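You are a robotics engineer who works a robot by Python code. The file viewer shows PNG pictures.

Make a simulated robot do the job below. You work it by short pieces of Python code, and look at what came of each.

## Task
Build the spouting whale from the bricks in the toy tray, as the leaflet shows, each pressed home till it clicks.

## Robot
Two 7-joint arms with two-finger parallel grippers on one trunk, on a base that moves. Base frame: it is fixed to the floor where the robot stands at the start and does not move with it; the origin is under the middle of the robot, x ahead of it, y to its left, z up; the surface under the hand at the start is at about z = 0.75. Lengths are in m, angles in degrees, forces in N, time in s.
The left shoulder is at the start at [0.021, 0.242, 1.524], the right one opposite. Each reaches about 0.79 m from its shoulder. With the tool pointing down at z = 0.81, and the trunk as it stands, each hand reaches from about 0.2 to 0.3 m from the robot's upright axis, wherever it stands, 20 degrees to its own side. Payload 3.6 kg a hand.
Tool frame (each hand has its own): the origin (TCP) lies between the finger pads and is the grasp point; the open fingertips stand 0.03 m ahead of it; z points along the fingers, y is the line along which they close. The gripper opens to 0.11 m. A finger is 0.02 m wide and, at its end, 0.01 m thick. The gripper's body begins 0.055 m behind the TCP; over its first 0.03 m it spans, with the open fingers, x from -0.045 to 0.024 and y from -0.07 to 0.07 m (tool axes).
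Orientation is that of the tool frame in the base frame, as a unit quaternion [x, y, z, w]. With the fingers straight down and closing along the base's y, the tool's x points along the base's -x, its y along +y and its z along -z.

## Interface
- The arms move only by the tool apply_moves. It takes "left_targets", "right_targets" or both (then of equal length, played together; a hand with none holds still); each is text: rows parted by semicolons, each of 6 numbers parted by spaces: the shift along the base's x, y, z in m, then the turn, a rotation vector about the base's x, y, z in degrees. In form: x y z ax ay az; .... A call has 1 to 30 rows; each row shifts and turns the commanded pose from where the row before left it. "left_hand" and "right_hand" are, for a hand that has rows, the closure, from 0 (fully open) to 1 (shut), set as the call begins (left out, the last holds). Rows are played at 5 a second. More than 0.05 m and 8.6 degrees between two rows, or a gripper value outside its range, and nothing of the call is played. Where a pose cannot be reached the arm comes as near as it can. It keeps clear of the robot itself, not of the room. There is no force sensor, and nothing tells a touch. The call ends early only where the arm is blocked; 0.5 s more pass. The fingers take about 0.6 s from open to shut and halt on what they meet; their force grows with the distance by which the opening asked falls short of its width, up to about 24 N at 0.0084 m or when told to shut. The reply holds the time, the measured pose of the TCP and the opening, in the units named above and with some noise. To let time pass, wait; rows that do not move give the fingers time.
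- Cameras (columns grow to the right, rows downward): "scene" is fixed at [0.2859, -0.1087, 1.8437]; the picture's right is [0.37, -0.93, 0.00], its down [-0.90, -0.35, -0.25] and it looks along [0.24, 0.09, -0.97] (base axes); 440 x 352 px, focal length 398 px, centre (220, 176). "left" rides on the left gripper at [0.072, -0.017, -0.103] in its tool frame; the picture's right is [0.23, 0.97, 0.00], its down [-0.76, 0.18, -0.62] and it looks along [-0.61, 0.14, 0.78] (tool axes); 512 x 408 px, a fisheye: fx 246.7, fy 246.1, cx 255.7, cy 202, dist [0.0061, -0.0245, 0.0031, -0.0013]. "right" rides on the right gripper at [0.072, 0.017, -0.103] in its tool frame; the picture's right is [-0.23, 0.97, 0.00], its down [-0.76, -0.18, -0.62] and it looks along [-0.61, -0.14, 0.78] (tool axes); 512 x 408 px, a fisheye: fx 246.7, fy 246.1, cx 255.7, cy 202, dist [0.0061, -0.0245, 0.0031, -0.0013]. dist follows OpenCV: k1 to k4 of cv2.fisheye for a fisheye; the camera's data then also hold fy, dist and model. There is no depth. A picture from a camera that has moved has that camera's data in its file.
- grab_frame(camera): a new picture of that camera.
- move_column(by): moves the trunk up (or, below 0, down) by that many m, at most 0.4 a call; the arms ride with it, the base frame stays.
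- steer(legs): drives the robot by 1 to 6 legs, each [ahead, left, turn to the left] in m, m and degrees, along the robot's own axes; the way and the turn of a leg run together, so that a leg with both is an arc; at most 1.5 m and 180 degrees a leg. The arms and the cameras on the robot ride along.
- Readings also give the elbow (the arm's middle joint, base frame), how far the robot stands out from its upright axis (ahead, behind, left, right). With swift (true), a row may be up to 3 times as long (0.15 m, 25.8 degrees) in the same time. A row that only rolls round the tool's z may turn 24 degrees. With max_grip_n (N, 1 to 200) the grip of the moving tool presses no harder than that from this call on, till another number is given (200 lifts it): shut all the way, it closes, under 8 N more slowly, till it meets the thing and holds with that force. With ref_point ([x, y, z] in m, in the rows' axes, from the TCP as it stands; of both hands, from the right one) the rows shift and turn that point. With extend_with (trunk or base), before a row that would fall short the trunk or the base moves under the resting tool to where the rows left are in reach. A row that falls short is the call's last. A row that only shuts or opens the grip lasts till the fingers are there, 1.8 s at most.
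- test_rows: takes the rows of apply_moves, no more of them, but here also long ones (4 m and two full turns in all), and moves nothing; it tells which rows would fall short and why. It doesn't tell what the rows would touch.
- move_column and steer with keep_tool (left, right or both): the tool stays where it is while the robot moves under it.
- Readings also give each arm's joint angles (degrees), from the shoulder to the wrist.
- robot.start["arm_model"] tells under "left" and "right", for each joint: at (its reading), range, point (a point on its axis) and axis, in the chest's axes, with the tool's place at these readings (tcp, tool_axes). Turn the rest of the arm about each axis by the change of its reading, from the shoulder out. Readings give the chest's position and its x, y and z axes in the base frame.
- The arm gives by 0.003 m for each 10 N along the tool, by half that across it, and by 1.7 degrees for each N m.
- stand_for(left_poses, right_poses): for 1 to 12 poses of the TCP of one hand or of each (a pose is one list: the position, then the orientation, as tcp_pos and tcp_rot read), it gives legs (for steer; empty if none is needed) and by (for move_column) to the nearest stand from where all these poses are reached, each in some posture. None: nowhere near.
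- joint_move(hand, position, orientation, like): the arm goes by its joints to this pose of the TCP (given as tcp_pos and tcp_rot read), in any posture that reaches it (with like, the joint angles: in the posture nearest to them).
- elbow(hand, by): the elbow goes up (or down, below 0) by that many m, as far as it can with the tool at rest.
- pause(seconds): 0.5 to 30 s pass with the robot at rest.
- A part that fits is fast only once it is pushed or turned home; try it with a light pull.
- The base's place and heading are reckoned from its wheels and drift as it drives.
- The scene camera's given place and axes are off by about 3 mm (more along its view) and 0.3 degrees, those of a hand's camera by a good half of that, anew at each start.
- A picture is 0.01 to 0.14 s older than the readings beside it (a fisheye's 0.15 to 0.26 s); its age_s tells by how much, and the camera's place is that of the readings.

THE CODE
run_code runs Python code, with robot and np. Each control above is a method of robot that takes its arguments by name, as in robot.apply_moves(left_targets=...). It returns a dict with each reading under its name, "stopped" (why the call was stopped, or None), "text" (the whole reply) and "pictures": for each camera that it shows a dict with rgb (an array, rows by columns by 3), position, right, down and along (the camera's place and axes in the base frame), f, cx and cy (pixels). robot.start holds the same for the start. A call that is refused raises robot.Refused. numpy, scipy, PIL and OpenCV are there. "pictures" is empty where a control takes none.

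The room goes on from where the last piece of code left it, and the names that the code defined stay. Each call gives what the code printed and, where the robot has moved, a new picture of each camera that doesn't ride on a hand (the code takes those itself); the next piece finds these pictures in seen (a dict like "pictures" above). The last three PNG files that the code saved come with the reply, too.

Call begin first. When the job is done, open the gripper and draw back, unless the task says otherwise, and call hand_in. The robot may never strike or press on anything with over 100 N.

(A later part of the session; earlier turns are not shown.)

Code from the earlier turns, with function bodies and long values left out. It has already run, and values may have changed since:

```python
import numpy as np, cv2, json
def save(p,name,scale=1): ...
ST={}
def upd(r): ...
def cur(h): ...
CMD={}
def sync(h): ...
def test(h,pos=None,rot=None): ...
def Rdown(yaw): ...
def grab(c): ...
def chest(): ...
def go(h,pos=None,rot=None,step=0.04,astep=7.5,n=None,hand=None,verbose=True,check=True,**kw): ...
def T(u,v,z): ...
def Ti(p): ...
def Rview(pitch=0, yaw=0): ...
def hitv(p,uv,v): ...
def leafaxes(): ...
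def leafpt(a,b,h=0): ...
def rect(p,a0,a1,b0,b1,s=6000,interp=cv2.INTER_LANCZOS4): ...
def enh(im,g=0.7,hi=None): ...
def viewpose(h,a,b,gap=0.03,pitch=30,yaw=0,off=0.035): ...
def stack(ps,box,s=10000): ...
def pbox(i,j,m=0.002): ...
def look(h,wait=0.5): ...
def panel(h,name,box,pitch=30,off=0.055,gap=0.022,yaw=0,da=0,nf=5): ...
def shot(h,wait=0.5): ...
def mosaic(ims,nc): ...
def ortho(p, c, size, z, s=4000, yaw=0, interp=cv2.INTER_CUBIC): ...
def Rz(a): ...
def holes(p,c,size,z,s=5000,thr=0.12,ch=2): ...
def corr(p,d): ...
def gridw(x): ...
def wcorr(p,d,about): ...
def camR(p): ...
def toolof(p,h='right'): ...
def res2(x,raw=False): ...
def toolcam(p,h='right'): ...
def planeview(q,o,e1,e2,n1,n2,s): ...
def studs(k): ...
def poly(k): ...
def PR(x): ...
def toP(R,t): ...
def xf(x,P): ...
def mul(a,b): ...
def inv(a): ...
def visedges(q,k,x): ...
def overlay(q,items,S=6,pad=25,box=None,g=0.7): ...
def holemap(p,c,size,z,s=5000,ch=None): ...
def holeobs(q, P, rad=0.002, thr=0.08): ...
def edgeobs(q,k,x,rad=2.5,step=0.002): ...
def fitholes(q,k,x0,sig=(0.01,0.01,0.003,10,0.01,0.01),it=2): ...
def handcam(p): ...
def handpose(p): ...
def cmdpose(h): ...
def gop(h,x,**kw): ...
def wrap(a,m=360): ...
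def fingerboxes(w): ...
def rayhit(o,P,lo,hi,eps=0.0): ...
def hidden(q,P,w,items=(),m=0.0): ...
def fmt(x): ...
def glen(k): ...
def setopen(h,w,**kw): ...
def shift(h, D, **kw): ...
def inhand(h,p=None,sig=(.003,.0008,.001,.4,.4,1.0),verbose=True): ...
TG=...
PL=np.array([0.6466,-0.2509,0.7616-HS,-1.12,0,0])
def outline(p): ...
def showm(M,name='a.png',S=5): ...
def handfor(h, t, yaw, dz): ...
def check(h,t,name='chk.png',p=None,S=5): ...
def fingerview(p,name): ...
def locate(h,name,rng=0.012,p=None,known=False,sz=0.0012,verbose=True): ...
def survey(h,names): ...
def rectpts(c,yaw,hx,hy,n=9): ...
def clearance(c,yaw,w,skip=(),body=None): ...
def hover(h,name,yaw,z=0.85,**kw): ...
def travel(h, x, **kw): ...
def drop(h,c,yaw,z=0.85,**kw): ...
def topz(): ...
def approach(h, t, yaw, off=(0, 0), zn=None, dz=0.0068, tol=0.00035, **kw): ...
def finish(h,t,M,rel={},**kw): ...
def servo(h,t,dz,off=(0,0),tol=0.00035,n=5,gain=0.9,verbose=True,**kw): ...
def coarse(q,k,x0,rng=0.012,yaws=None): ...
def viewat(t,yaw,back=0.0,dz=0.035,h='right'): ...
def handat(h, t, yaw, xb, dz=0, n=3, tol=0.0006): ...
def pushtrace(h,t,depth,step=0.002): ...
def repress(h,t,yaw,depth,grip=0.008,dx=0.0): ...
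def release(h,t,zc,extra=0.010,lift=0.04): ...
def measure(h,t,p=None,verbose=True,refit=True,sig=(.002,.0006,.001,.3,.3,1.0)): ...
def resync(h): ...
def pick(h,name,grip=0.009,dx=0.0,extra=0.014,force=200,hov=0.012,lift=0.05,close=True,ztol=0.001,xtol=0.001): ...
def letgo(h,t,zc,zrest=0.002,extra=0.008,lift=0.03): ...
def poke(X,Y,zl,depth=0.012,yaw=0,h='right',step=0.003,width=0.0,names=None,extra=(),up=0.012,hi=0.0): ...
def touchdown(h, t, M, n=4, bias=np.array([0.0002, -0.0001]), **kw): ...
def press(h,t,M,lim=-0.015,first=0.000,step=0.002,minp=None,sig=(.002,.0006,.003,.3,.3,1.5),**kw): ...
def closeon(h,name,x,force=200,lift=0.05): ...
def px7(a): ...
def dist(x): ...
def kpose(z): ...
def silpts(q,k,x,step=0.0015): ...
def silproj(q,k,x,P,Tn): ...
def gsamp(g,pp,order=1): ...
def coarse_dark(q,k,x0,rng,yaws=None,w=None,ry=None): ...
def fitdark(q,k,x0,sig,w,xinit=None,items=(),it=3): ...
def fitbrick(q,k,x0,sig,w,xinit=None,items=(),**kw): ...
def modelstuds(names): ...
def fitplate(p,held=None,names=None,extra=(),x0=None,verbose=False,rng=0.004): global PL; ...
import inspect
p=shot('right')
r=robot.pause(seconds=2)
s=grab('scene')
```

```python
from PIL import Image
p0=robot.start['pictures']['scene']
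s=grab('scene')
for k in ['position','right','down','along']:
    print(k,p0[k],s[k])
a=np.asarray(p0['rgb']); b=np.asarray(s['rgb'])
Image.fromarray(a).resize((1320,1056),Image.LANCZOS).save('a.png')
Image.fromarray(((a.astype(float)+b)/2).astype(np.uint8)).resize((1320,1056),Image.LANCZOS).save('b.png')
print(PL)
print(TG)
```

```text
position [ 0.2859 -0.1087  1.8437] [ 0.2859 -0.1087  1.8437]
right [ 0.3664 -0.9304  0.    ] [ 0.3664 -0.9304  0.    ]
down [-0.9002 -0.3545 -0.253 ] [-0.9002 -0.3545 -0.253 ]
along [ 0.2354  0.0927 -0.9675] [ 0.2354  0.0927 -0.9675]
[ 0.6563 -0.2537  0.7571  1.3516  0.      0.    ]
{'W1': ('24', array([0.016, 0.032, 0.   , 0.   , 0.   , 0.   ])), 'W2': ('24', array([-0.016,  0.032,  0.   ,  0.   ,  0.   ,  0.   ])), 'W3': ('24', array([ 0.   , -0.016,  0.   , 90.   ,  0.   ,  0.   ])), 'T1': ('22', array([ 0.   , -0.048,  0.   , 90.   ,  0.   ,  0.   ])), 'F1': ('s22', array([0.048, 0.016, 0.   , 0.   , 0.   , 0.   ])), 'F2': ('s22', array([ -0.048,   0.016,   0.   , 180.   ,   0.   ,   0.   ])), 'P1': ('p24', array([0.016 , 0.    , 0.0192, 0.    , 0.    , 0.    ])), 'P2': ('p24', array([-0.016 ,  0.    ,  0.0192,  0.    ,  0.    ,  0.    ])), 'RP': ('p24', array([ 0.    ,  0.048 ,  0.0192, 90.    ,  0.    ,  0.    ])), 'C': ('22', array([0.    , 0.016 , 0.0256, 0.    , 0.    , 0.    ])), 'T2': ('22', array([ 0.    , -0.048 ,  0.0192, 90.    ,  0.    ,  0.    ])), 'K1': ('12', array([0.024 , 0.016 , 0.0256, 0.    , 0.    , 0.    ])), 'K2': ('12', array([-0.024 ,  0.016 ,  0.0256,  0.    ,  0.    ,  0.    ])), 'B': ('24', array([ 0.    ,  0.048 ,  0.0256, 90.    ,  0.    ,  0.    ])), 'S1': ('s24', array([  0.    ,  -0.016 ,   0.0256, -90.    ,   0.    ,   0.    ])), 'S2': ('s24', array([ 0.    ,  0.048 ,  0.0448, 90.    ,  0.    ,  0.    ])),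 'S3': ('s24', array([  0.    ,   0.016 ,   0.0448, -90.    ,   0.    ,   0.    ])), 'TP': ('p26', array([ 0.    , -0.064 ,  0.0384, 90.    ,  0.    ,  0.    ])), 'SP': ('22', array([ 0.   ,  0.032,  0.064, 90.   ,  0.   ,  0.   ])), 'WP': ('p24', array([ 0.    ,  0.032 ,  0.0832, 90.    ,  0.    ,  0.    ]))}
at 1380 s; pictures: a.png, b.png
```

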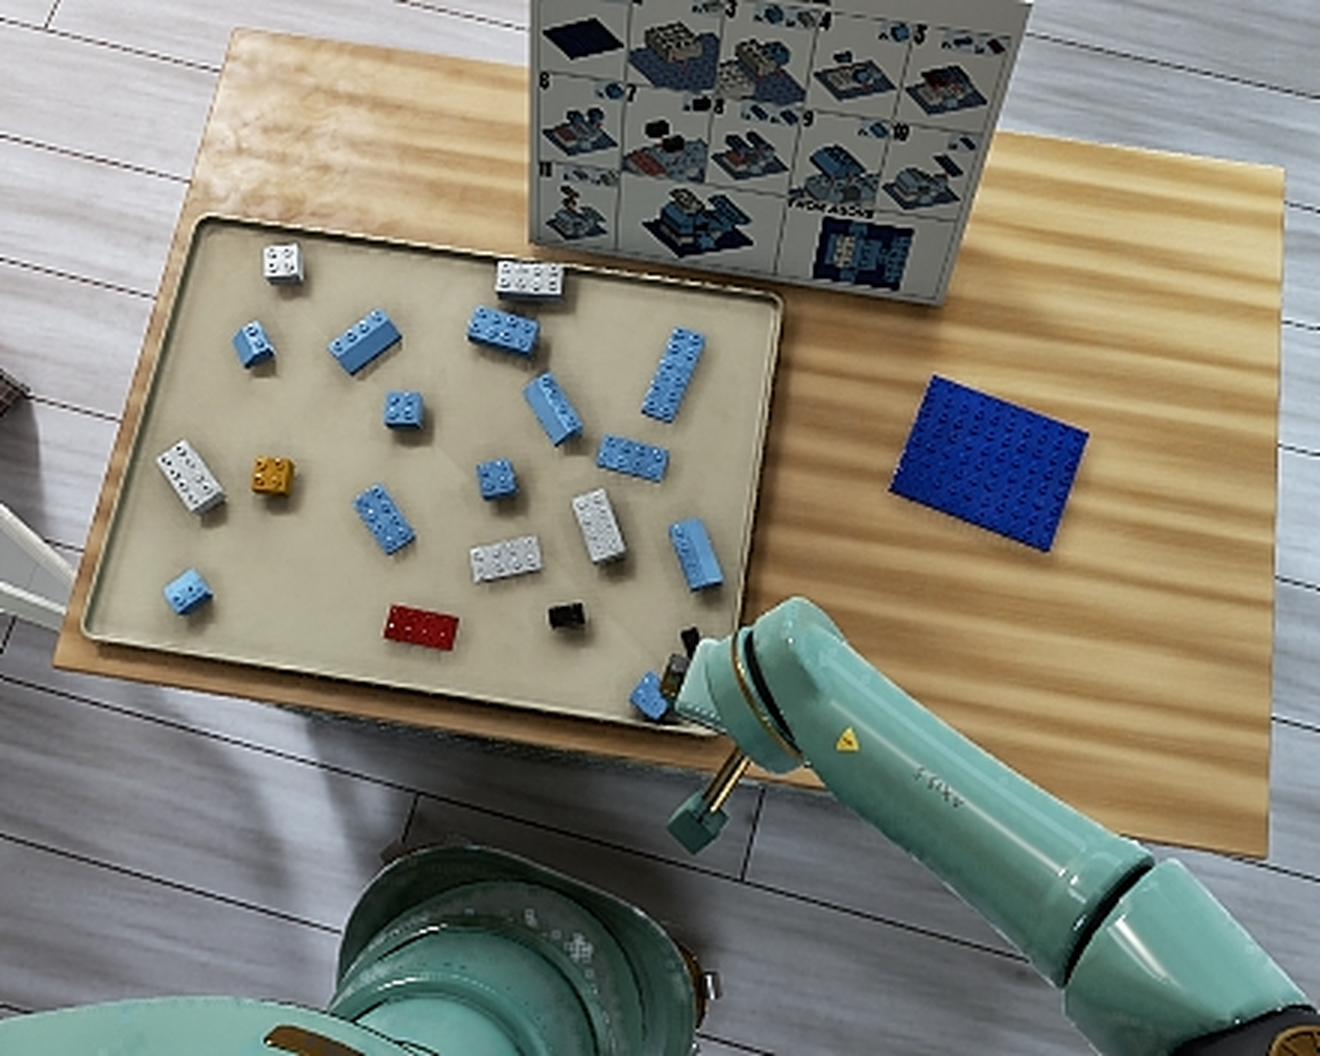

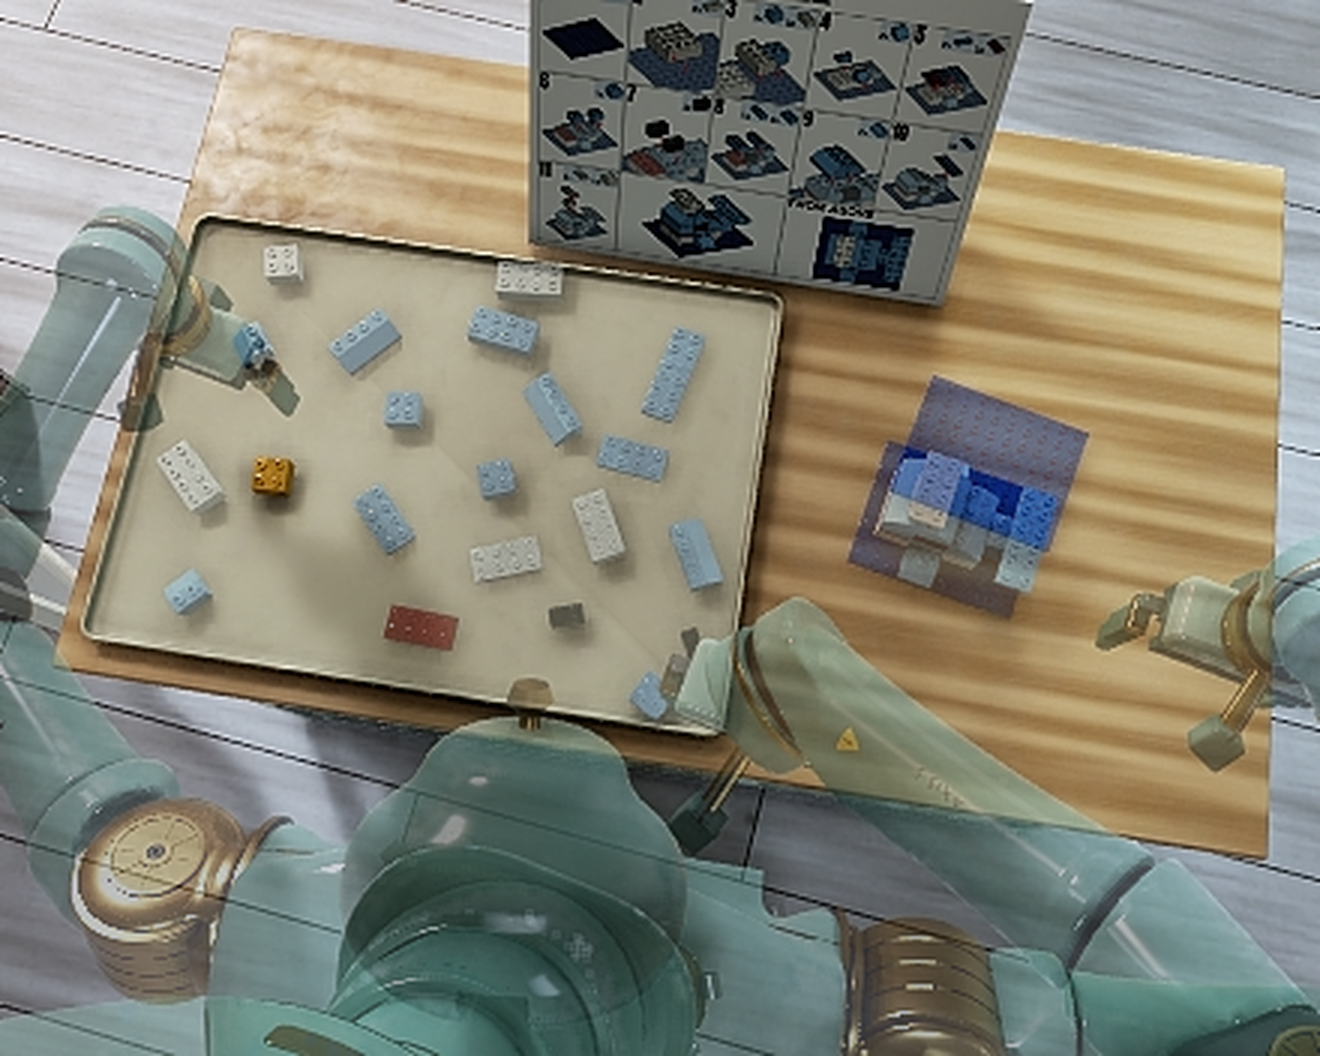

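```python
def bp_scene(p,u,v,z):
    d=np.array(p['along'])+np.array(p['right'])*(u-p['cx'])/p['f']+np.array(p['down'])*(v-p['cy'])/p['f']
    o=np.array(p['position']); return o+d*(z-o[2])/d[2]
c0=np.array([bp_scene(p0,(u+.5)/3-.5,(v+.5)/3-.5,0.757) for u,v in [(933,376),(1089,434),(1049,552),(890,490)]])
c1=np.array([bp_scene(p0,(u+.5)/3-.5,(v+.5)/3-.5,0.757) for u,v in [(888,442),(1011,617),(849,562)]])
print(c0.round(4),c0.mean(0)); print(c1.round(4),(c1[0]+c1[1])/2)
print('yaw0',np.degrees(np.arctan2(*(c0[0]-c0[3])[[1,0]])),np.degrees(np.arctan2(*(c0[3]-c0[2])[[1,0]]))-90)
print('yaw1',np.degrees(np.arctan2(*(c1[0]-c1[2])[[1,0]])),np.degrees(np.arctan2(*(c1[2]-c1[1])[[1,0]]))-90)
import dis
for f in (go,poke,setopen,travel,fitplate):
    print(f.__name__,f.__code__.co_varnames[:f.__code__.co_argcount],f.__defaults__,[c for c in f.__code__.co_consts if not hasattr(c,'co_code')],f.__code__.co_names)
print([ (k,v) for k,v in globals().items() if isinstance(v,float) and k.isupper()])
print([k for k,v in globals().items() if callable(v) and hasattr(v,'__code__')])
```

```text
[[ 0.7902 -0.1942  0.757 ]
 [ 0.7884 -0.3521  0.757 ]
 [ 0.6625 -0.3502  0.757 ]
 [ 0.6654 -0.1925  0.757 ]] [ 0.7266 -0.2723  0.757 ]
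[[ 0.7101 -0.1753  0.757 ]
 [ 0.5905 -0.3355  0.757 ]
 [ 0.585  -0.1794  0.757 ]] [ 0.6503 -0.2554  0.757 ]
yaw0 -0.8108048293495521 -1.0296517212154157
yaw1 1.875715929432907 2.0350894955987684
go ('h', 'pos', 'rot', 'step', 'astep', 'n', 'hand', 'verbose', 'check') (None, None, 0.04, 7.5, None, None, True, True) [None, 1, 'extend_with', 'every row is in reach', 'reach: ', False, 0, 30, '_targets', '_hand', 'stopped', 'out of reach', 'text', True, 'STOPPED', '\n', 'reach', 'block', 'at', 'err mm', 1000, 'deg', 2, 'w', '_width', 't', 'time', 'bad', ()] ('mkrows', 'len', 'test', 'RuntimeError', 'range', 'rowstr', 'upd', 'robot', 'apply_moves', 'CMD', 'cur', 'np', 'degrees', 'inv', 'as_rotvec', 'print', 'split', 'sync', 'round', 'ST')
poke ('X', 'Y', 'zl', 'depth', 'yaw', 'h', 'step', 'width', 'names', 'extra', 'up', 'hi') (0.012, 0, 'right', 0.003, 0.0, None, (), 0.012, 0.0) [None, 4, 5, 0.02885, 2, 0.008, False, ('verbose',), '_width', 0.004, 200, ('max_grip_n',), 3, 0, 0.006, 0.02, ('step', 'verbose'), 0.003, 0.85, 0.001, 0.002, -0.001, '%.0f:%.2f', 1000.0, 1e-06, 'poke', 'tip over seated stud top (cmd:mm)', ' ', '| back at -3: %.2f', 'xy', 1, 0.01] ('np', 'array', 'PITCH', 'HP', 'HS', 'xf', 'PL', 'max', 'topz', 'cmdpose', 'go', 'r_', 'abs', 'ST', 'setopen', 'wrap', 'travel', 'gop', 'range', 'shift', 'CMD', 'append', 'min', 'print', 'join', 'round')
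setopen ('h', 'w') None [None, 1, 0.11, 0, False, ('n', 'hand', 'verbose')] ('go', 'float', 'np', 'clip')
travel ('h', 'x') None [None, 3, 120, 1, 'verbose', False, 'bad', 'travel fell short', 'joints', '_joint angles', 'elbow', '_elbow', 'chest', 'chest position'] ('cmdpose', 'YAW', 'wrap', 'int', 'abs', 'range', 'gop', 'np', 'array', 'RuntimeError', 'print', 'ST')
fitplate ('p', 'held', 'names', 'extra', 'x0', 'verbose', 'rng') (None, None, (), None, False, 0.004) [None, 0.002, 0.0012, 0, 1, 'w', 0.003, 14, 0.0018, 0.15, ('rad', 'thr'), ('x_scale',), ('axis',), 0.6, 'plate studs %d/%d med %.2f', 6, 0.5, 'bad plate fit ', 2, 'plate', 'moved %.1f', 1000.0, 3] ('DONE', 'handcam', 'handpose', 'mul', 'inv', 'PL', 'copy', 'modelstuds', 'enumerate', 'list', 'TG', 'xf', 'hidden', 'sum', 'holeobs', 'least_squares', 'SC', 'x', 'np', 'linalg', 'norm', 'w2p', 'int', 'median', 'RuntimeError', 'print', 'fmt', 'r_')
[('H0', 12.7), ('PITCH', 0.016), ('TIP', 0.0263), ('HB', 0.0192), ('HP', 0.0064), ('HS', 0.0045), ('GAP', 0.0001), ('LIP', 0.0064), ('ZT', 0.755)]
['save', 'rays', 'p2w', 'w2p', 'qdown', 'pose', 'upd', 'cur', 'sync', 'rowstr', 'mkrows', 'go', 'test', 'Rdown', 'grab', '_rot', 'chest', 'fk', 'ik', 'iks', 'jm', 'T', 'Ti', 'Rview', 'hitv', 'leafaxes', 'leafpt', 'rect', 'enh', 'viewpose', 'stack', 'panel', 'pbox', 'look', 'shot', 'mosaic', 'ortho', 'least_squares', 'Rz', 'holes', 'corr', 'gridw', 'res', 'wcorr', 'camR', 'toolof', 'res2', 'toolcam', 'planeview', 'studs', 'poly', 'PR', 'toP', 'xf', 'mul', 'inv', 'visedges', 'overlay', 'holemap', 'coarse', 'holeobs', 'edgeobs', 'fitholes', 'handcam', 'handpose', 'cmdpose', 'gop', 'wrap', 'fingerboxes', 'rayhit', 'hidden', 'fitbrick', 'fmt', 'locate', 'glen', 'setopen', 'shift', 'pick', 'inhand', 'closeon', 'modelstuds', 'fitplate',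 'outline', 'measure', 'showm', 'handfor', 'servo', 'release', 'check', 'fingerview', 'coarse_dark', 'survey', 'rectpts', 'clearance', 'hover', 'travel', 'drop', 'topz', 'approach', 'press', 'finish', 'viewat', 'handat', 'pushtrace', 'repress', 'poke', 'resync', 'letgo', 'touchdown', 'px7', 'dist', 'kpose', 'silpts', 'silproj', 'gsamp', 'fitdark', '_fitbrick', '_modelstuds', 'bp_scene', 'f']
at 1380 s; pictures: none, as the robot has not moved
```

```python
from scipy.spatial.transform import Rotation as _R
def pushpose(pl,xl,zl,tilt=25,yl=0.016):
    # pl=(x,y,z,yaw); fingertip centre at plate-local (xl,yl,zl)
    Ry=_R.from_euler('z',pl[3],degrees=True)
    rot=Ry*_R.from_euler('y',-tilt,degrees=True)*Rdown(0)
    tip=np.array(pl[:3])+Ry.apply([xl,yl,zl])
    return tip-rot.apply([0,0,0.0285]),rot
pl0=np.array(PL[:4]); pl1=pl0+np.array([0.076,-0.017,0,-2.5])
for nm,(pl,xl,zl) in dict(hov=(pl0,-0.10,0.08),low=(pl0,-0.085,0.014),touch=(pl0,-0.041,0.014),end=(pl1,-0.041,0.014)).items():
    pos,rot=pushpose(pl,xl,zl); print(nm,pos.round(4),rot.apply([0,0,1]).round(2),test('right',pos,rot))
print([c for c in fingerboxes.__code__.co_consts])
pos,rot=pushpose(pl0,-0.12,0.12)
go('right',pos,rot,step=0.025)
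setopen('right',0.046)
pos,rot=pushpose(pl0,-0.10,0.06)
go('right',pos,rot,step=0.015)
p=shot('right'); save(p,'a.png',2)
print(ST['right_joint angles'],ST['right_elbow'],ST['chest position'])
```

```text
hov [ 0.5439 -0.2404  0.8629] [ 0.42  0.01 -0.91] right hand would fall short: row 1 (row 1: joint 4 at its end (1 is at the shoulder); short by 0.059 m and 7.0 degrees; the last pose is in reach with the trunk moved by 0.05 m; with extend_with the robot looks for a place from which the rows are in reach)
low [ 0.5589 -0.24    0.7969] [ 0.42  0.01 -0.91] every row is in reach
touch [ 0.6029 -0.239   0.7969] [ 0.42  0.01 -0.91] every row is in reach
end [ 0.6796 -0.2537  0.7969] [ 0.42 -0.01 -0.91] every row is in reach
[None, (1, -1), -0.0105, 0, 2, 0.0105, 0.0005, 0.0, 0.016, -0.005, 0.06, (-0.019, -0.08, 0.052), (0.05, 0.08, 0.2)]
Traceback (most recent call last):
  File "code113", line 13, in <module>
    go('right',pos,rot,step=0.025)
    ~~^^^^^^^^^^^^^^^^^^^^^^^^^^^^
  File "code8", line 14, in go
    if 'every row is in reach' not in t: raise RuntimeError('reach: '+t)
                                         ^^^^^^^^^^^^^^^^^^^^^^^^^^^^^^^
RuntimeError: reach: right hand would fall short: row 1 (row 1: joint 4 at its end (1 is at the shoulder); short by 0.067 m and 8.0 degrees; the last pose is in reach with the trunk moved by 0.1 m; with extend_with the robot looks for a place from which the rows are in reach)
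at 1380 s; pictures: scene
```

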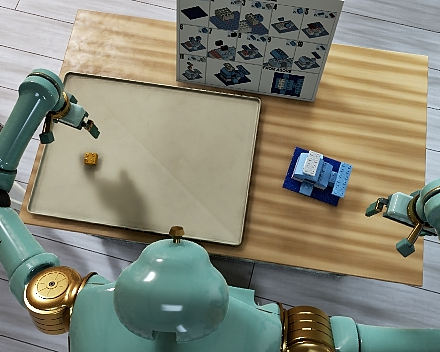

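```python
r=robot.move_column(by=0.08); upd(r); print(r['stopped'],r['chest position'],r['right_tcp_pos'],r['left_tcp_pos'])
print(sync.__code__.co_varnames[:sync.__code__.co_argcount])
sync('right'); sync('left')
for nm,(pl,xl,zl,ti) in dict(hi=(pl0,-0.11,0.12,10),hov=(pl0,-0.10,0.06,25),low=(pl0,-0.085,0.014,25),touch=(pl0,-0.041,0.014,25),end=(pl1,-0.041,0.014,25)).items():
    pos,rot=pushpose(pl,xl,zl,ti); print(nm,pos.round(4),test('right',pos,rot))
```

```text
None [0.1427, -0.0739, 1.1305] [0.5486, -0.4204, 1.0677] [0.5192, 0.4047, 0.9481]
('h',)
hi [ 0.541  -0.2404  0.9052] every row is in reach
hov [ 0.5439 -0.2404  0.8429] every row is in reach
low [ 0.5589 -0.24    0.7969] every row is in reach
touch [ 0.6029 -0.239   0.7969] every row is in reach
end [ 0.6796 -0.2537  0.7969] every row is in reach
at 1381 s; pictures: scene
```

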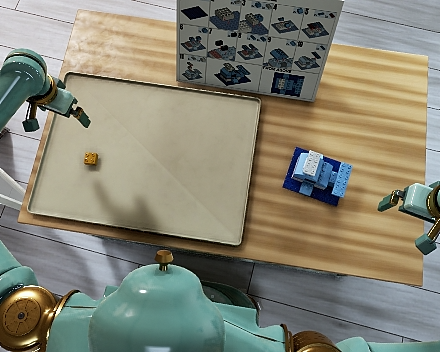

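```python
pos,rot=pushpose(pl0,-0.11,0.14,10)
go('right',pos,rot,step=0.025)
setopen('right',0.046)
pos,rot=pushpose(pl0,-0.10,0.06)
go('right',pos,rot,step=0.015,astep=3)
robot.pause(seconds=0.5)
p=shot('right'); save(p,'a.png',2)
print(ST['right_joint angles'],ST['right_elbow'],ST['chest position'])
print(PL)
try:
    print(fitplate(p,verbose=True,rng=0.008))
except Exception as e: print(e)
print(PL)
```

```text
right at [ 0.5385 -0.2411  0.9248] err mm [-2.5 -0.7 -0.4] deg [-0.09 -0.1  -0.32] w 0.1097 t 1384.1
right at [ 0.5408 -0.2406  0.844 ] err mm [-3.1 -0.2  1.1] deg [-0.18 -0.3   0.02] w 0.0462 t 1386.5
[70.3, 61.9, -81.0, 136.5, 73.6, -103.7, 119.1] [0.4153, -0.5281, 1.0404] [0.1414, -0.0741, 1.1291]
[ 0.6563 -0.2537  0.7571  1.3516  0.      0.    ]
plate [655.85 -252.78 757.64 mm | yaw 1.53 tilt 0.04 0.06] plate studs 13/19 med 0.28 moved 1.0
(array([ 0.0666, -0.0149, -0.127 ,  0.0869,  0.2585, 25.2722]), 'plate studs 13/19 med 0.28')
[ 0.6559 -0.2528  0.7571  1.5296  0.      0.    ]
at 1387 s; pictures: scene, a.png
```

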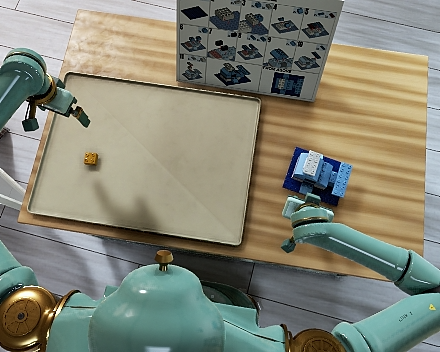

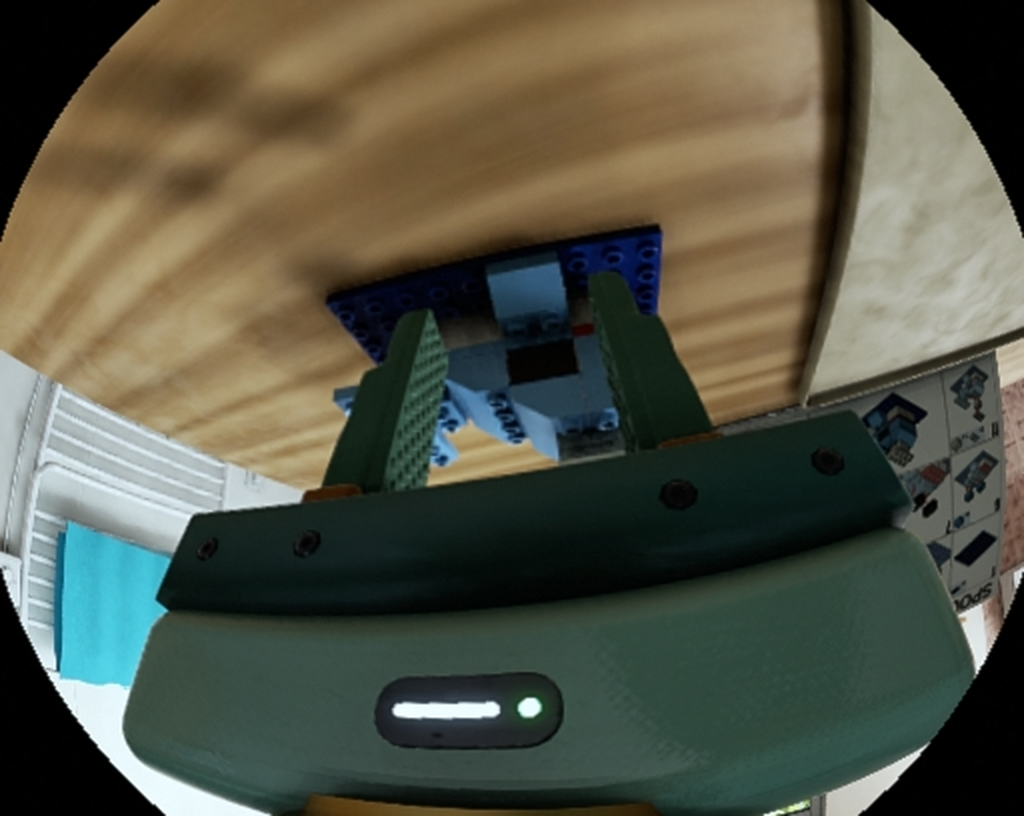

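```python
pl0=np.array(PL[:4]); pl1=pl0+np.array([0.076,-0.017,0,-2.5])
go('right',*pushpose(pl0,-0.088,0.015),step=0.008)
p=shot('right'); save(p,'a.png',2)
go('right',*pushpose(pl0,-0.047,0.0145),step=0.005)
p=shot('right'); save(p,'b.png',2)
print(ST['right_joint angles'],ST['right_elbow'],ST['chest position'])
```

```text
right at [ 0.5538 -0.24    0.7978] err mm [-1.6 -0.5 -0.1] deg [-0.18 -0.18 -0.16] w 0.0462 t 1389.0
right at [ 0.5938 -0.2397  0.7976] err mm [-2.6 -1.3  0.2] deg [-0.18 -0.3  -0.16] w 0.0462 t 1391.6
[66.7, 57.6, -80.5, 121.6, 66.0, -92.2, 107.4] [0.4252, -0.5147, 1.0202] [0.1414, -0.0741, 1.1291]
at 1392 s; pictures: scene, a.png, b.png
```

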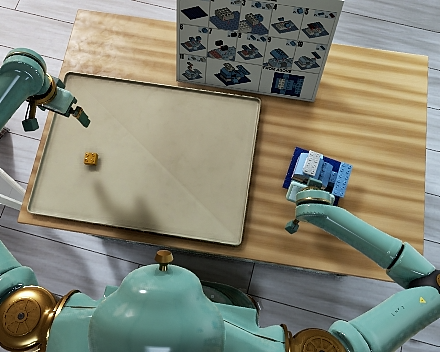

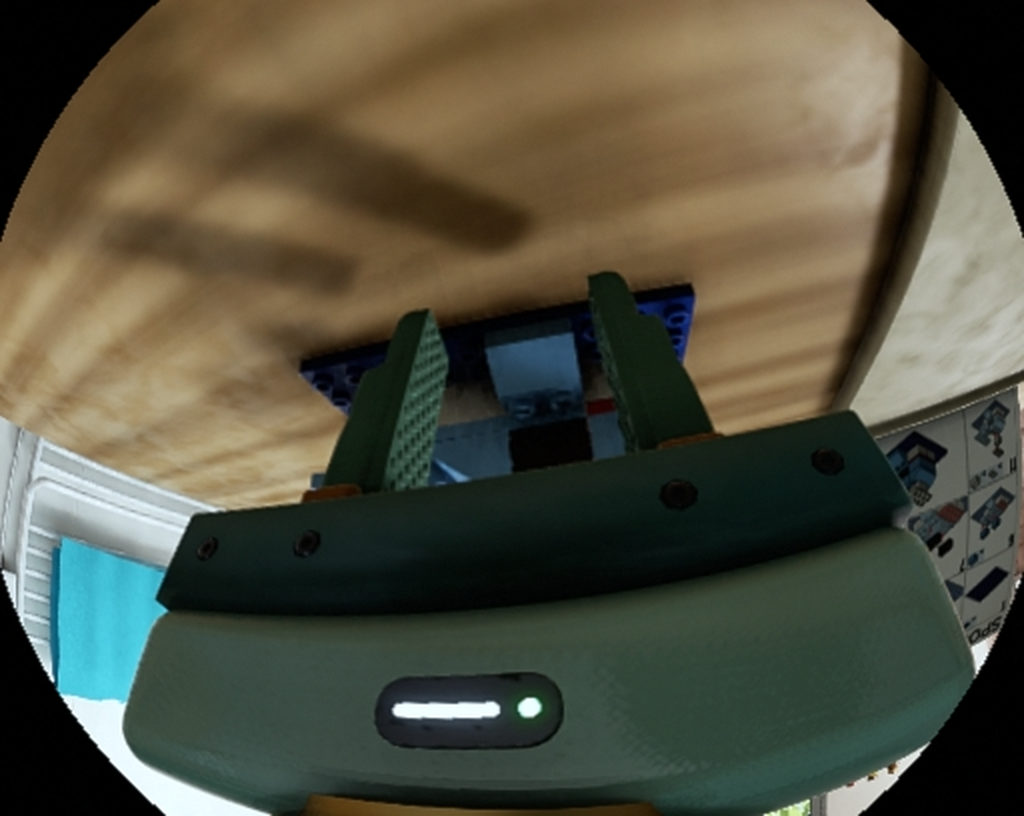

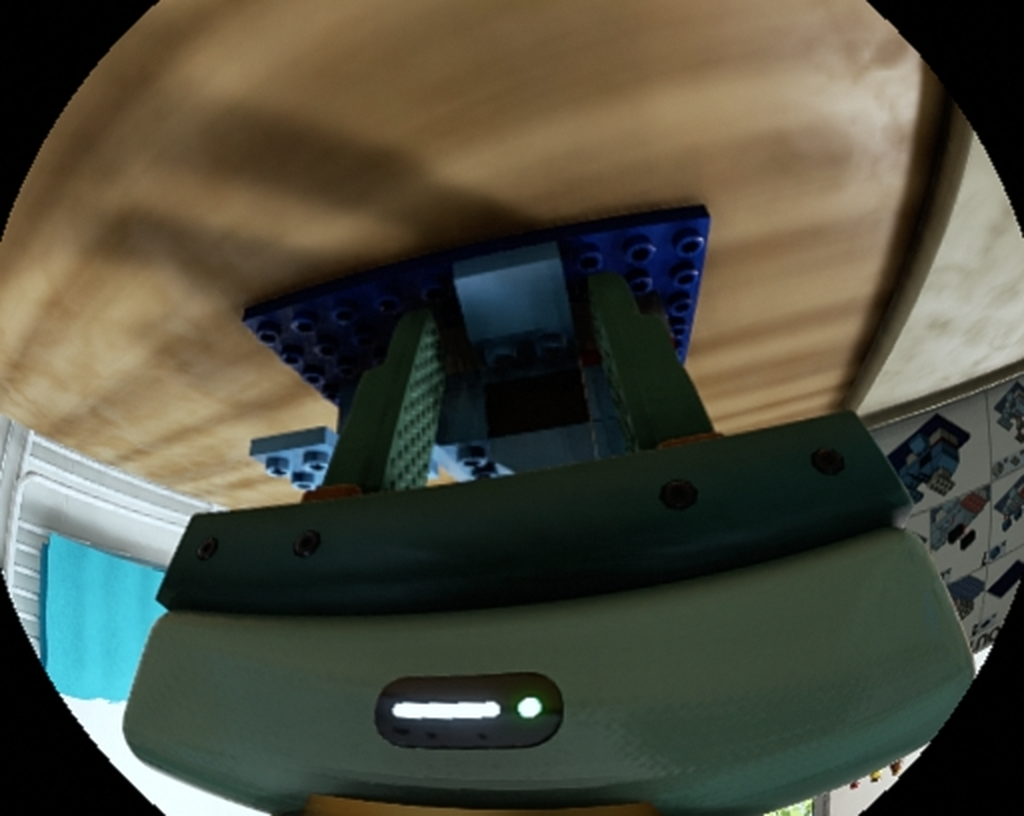

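```python
go('right',*pushpose(pl0,-0.039,0.0145),step=0.002)
plm=pl0+(pl1-pl0)*0.25
go('right',*pushpose(plm,-0.039,0.0145),step=0.002)
p=shot('right'); save(p,'a.png',2)
s=grab('scene'); save(s,'b.png',3)
```

```text
right at [ 0.6023 -0.2392  0.7978] err mm [-2.1 -1.   0.4] deg [-0.18 -0.3  -0.16] w 0.0462 t 1393.3
right at [ 0.619  -0.2432  0.7973] err mm [-4.6 -1.4 -0.1] deg [-0.11 -0.07  0.13] w 0.0462 t 1395.4
at 1396 s; pictures: scene, a.png, b.png
```

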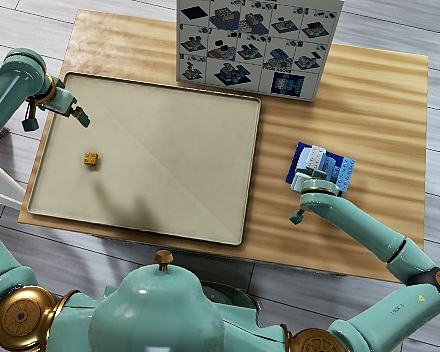

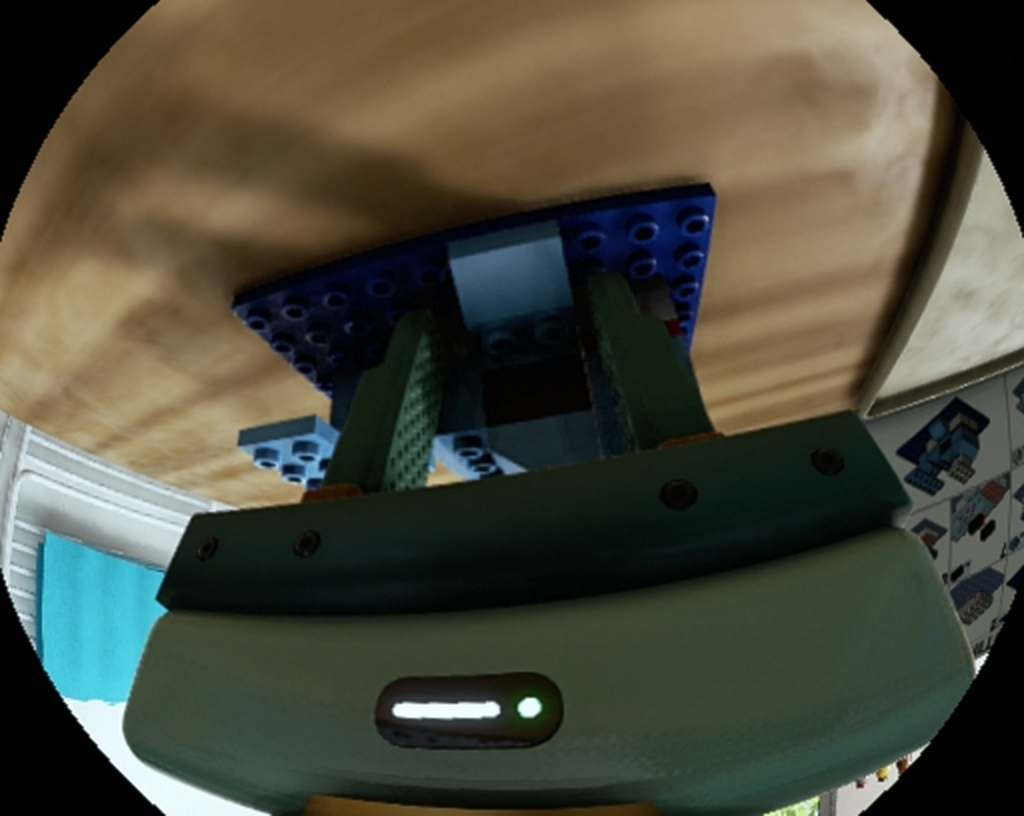

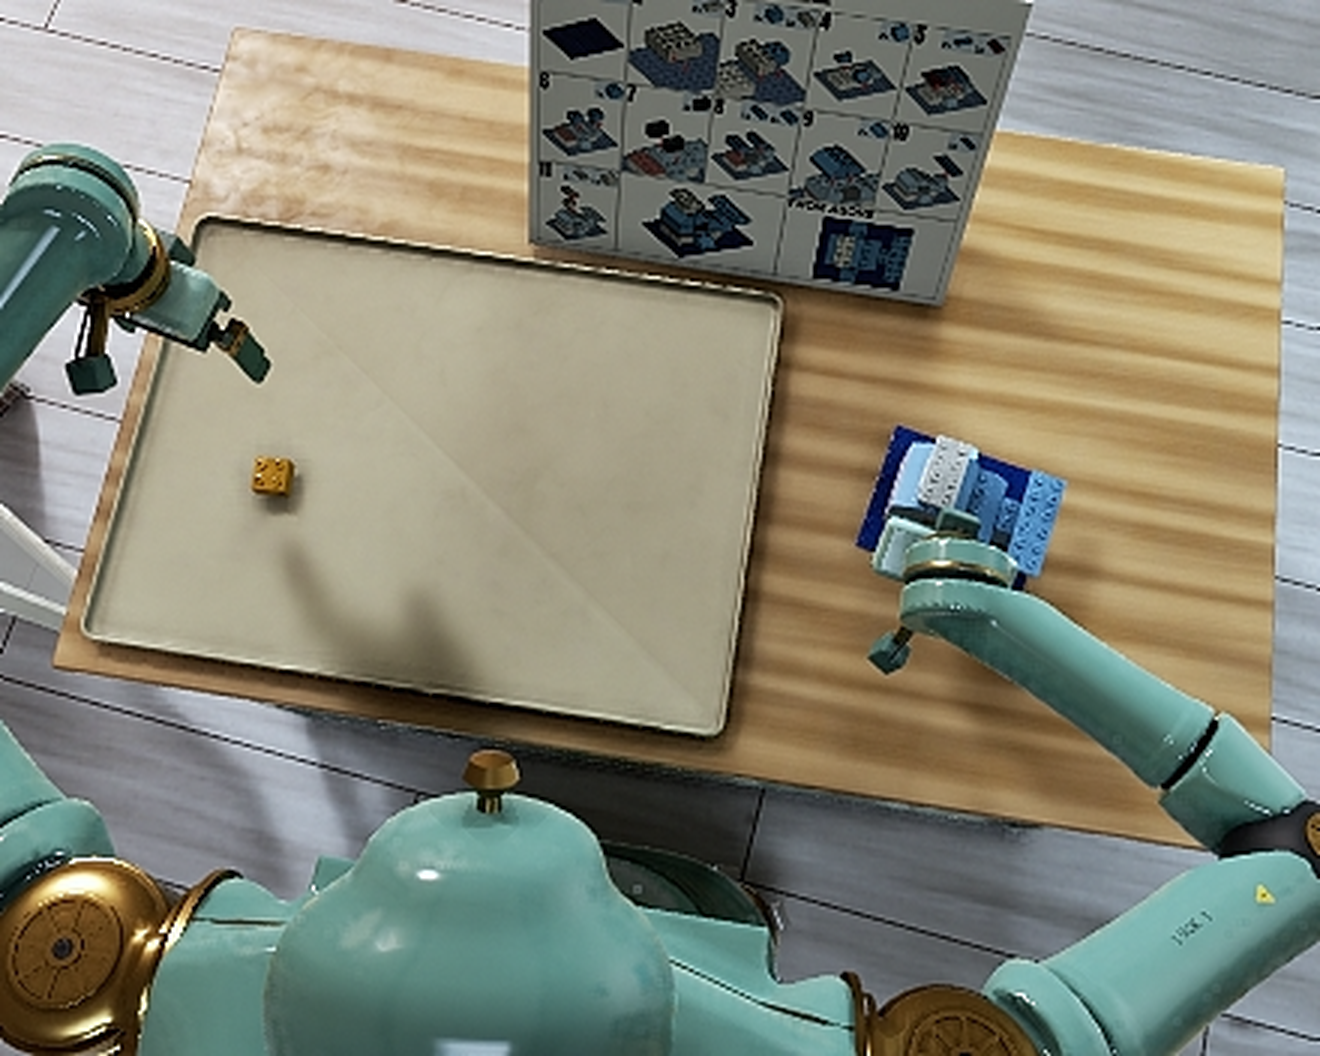

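```python
go('right',*pushpose(pl1,-0.038,0.0145),step=0.0025)
p=shot('right'); save(p,'a.png',2)
go('right',*pushpose(pl1,-0.095,0.018),step=0.006)
go('right',*pushpose(pl1,-0.11,0.075),step=0.015)
p=shot('right'); save(p,'b.png',2)
s=grab('scene'); save(s,'c.png',3)
```

```text
right at [ 0.679  -0.2566  0.799 ] err mm [-3.1 -3.7  1.6] deg [-0.14 -0.07  0.  ] w 0.0462 t 1401.0
right at [ 0.6204 -0.2539  0.8015] err mm [-4.7 -1.9  0.6] deg [-0.11 -0.07 -0.11] w 0.0462 t 1403.9
right at [ 0.6049 -0.2544  0.8576] err mm [-5.2 -2.7 -0.3] deg [-0.03 -0.07  0.03] w 0.0462 t 1405.1
at 1406 s; pictures: scene, a.png, b.png, c.png
```

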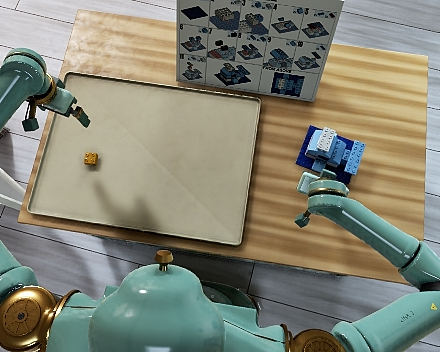

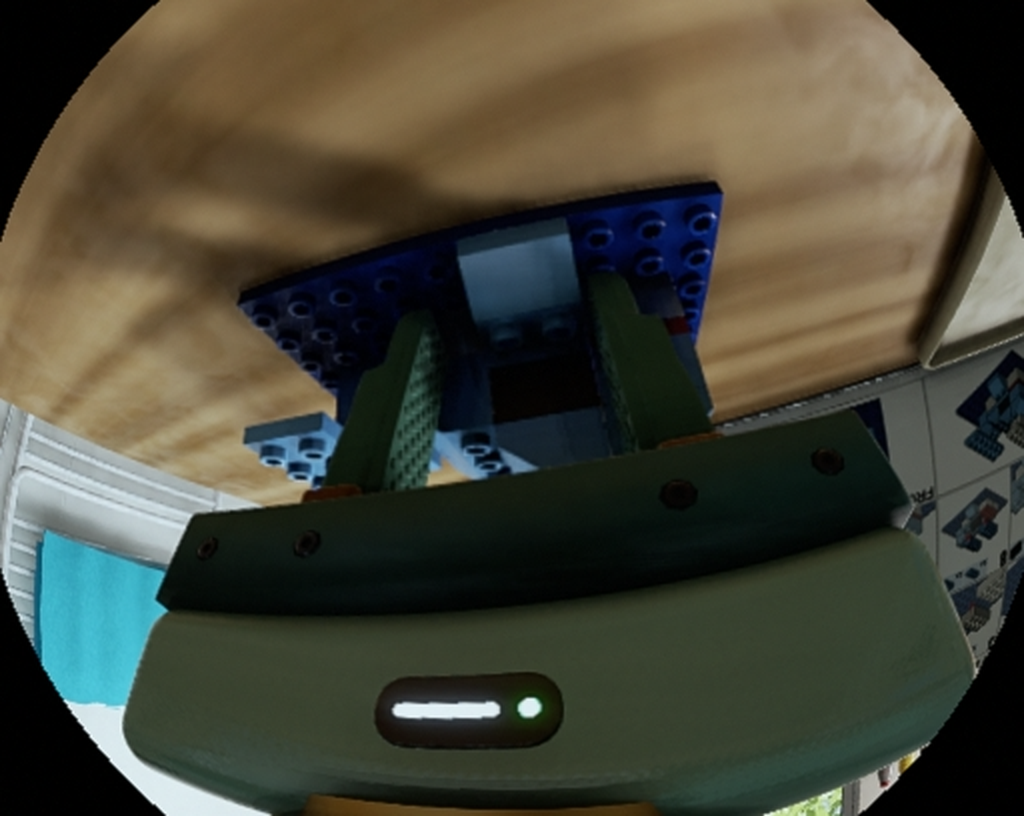

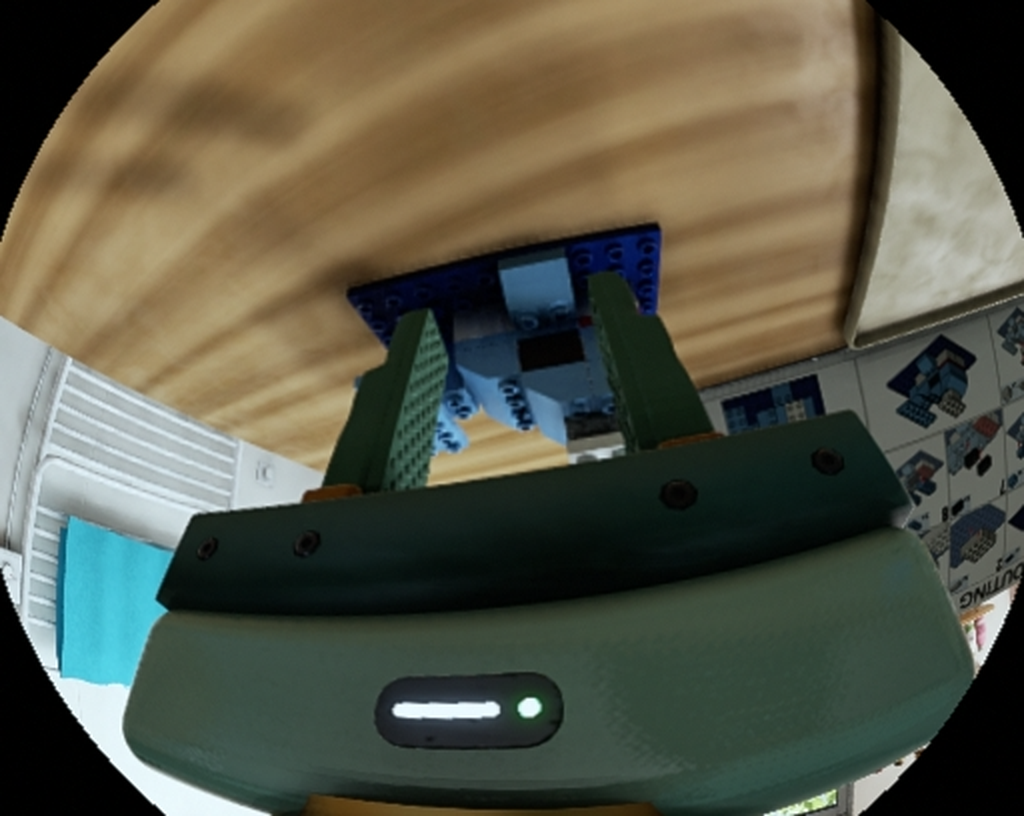

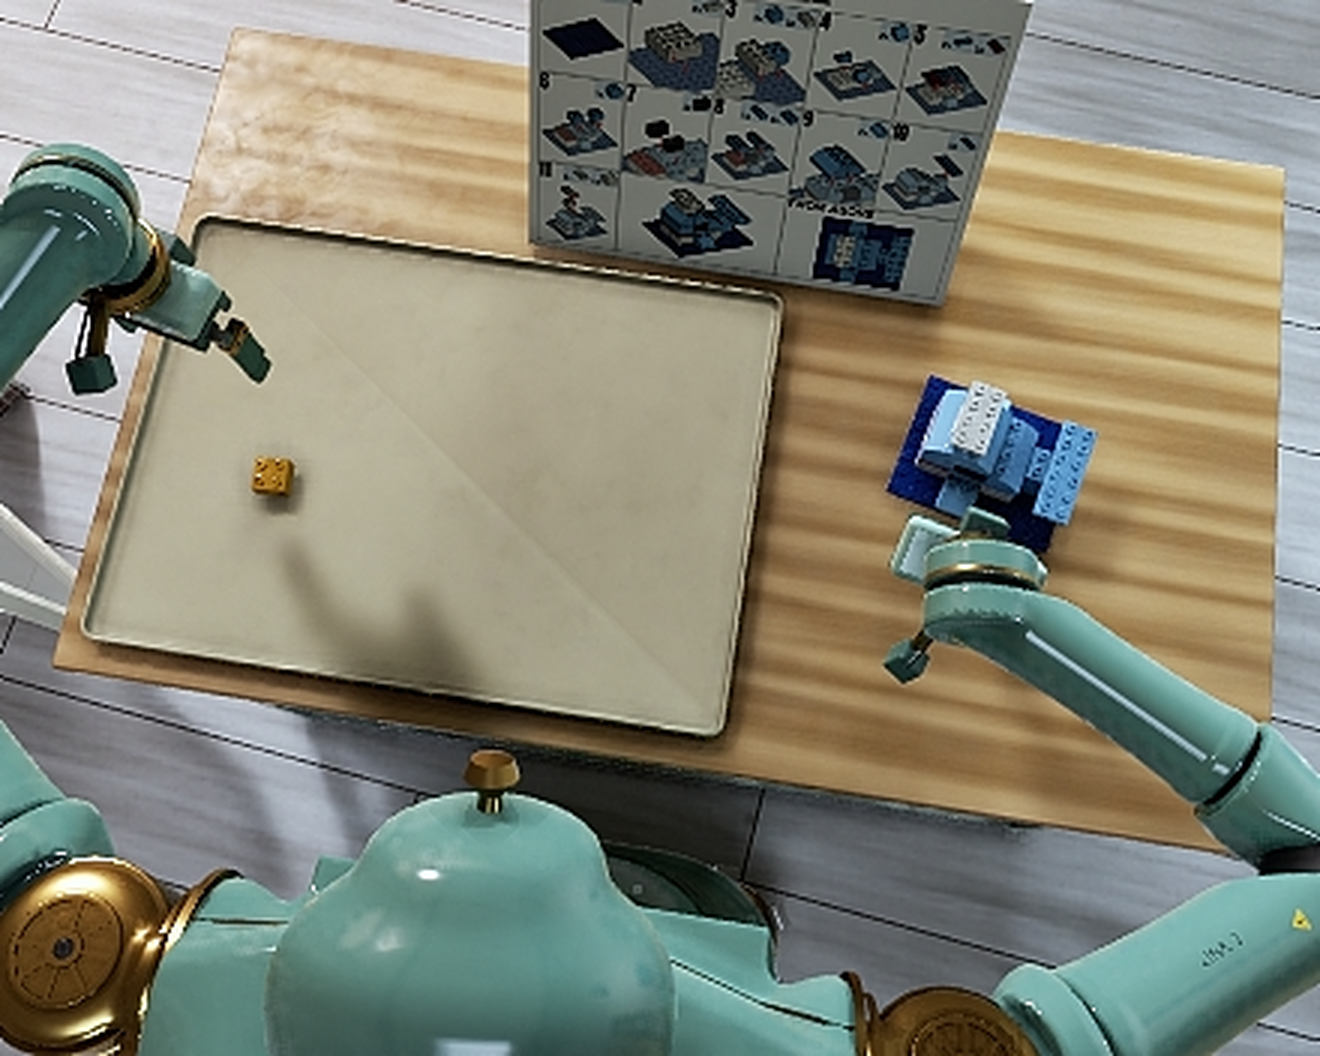

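```python
PL[:2]=pl1[:2]+np.array([-0.001,-0.001]); PL[3]=pl1[3]
go('right',np.array([0.625,-0.262,0.93]),Rdown(0),step=0.02,astep=4)
setopen('right',0.11)
t=test('right',np.array([0.68,-0.27,0.93]),_R.from_euler('y',-8,degrees=True)*Rdown(0)); print(t)
if 'every row' in t:
    go('right',np.array([0.68,-0.27,0.93]),_R.from_euler('y',-8,degrees=True)*Rdown(0),step=0.02)
robot.pause(seconds=0.5)
p=shot('right'); save(p,'a.png',2)
try:
    print(fitplate(p,verbose=True,rng=0.008))
    for n in ('WP','TP','F2'):
        try: check('right',n)
        except Exception as e: print(n,e)
except Exception as e: print(e)
go('right',np.array([0.55,-0.42,1.0]),Rdown(0),step=0.03)
r=robot.pause(seconds=2)
print({k:r[k] for k in ['right_tcp_pos','right_width','left_tcp_pos','left_width']})
save(p,'a.png',2)
s=grab('scene'); save(s,'c.png',3)
```

```text
right at [ 0.6215 -0.2642  0.929 ] err mm [-3.5 -2.2 -1. ] deg [ 0.   -0.11 -0.11] w 0.0462 t 1407.4
every row is in reach
right at [ 0.6765 -0.2736  0.9291] err mm [-3.5 -3.6 -0.9] deg [-0.11 -0.02 -0.01] w 0.11 t 1409.4
plate [732.68 -267.79 757.68 mm | yaw -0.67 tilt -0.12 0.05] plate studs 40/43 med 0.16 moved 3.5
(array([ 0.0312,  0.0051, -0.1779, -0.5517, -0.0687,  8.1354]), 'plate studs 40/43 med 0.16')
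check WP [-0.03 -0.06 0.04 mm | yaw 0.17 tilt 0.16 1.18] holes 8/8 0.08 edges 143 0.34 plate studs 32/35 med 0.20
check TP [-0.07 -0.25 -0.50 mm | yaw 0.02 tilt 0.20 0.13] holes 12/12 0.13 edges 182 0.32 plate studs 29/33 med 0.18
check F2 [-0.70 0.11 -0.88 mm | yaw -0.02 tilt 0.14 2.01] holes 2/2 0.07 edges 75 0.18 plate studs 39/41 med 0.13
right at [ 0.5454 -0.4224  0.9991] err mm [-4.6 -2.4 -0.9] deg [ 0.23 -0.34  0.  ] w 0.11 t 1414.0
{'right_tcp_pos': [0.5452, -0.4225, 0.9996], 'right_width': 0.11, 'left_tcp_pos': [0.5187, 0.4049, 0.9503], 'left_width': 0.1101}
at 1416 s; pictures: scene, chk.png, a.png, c.png
```

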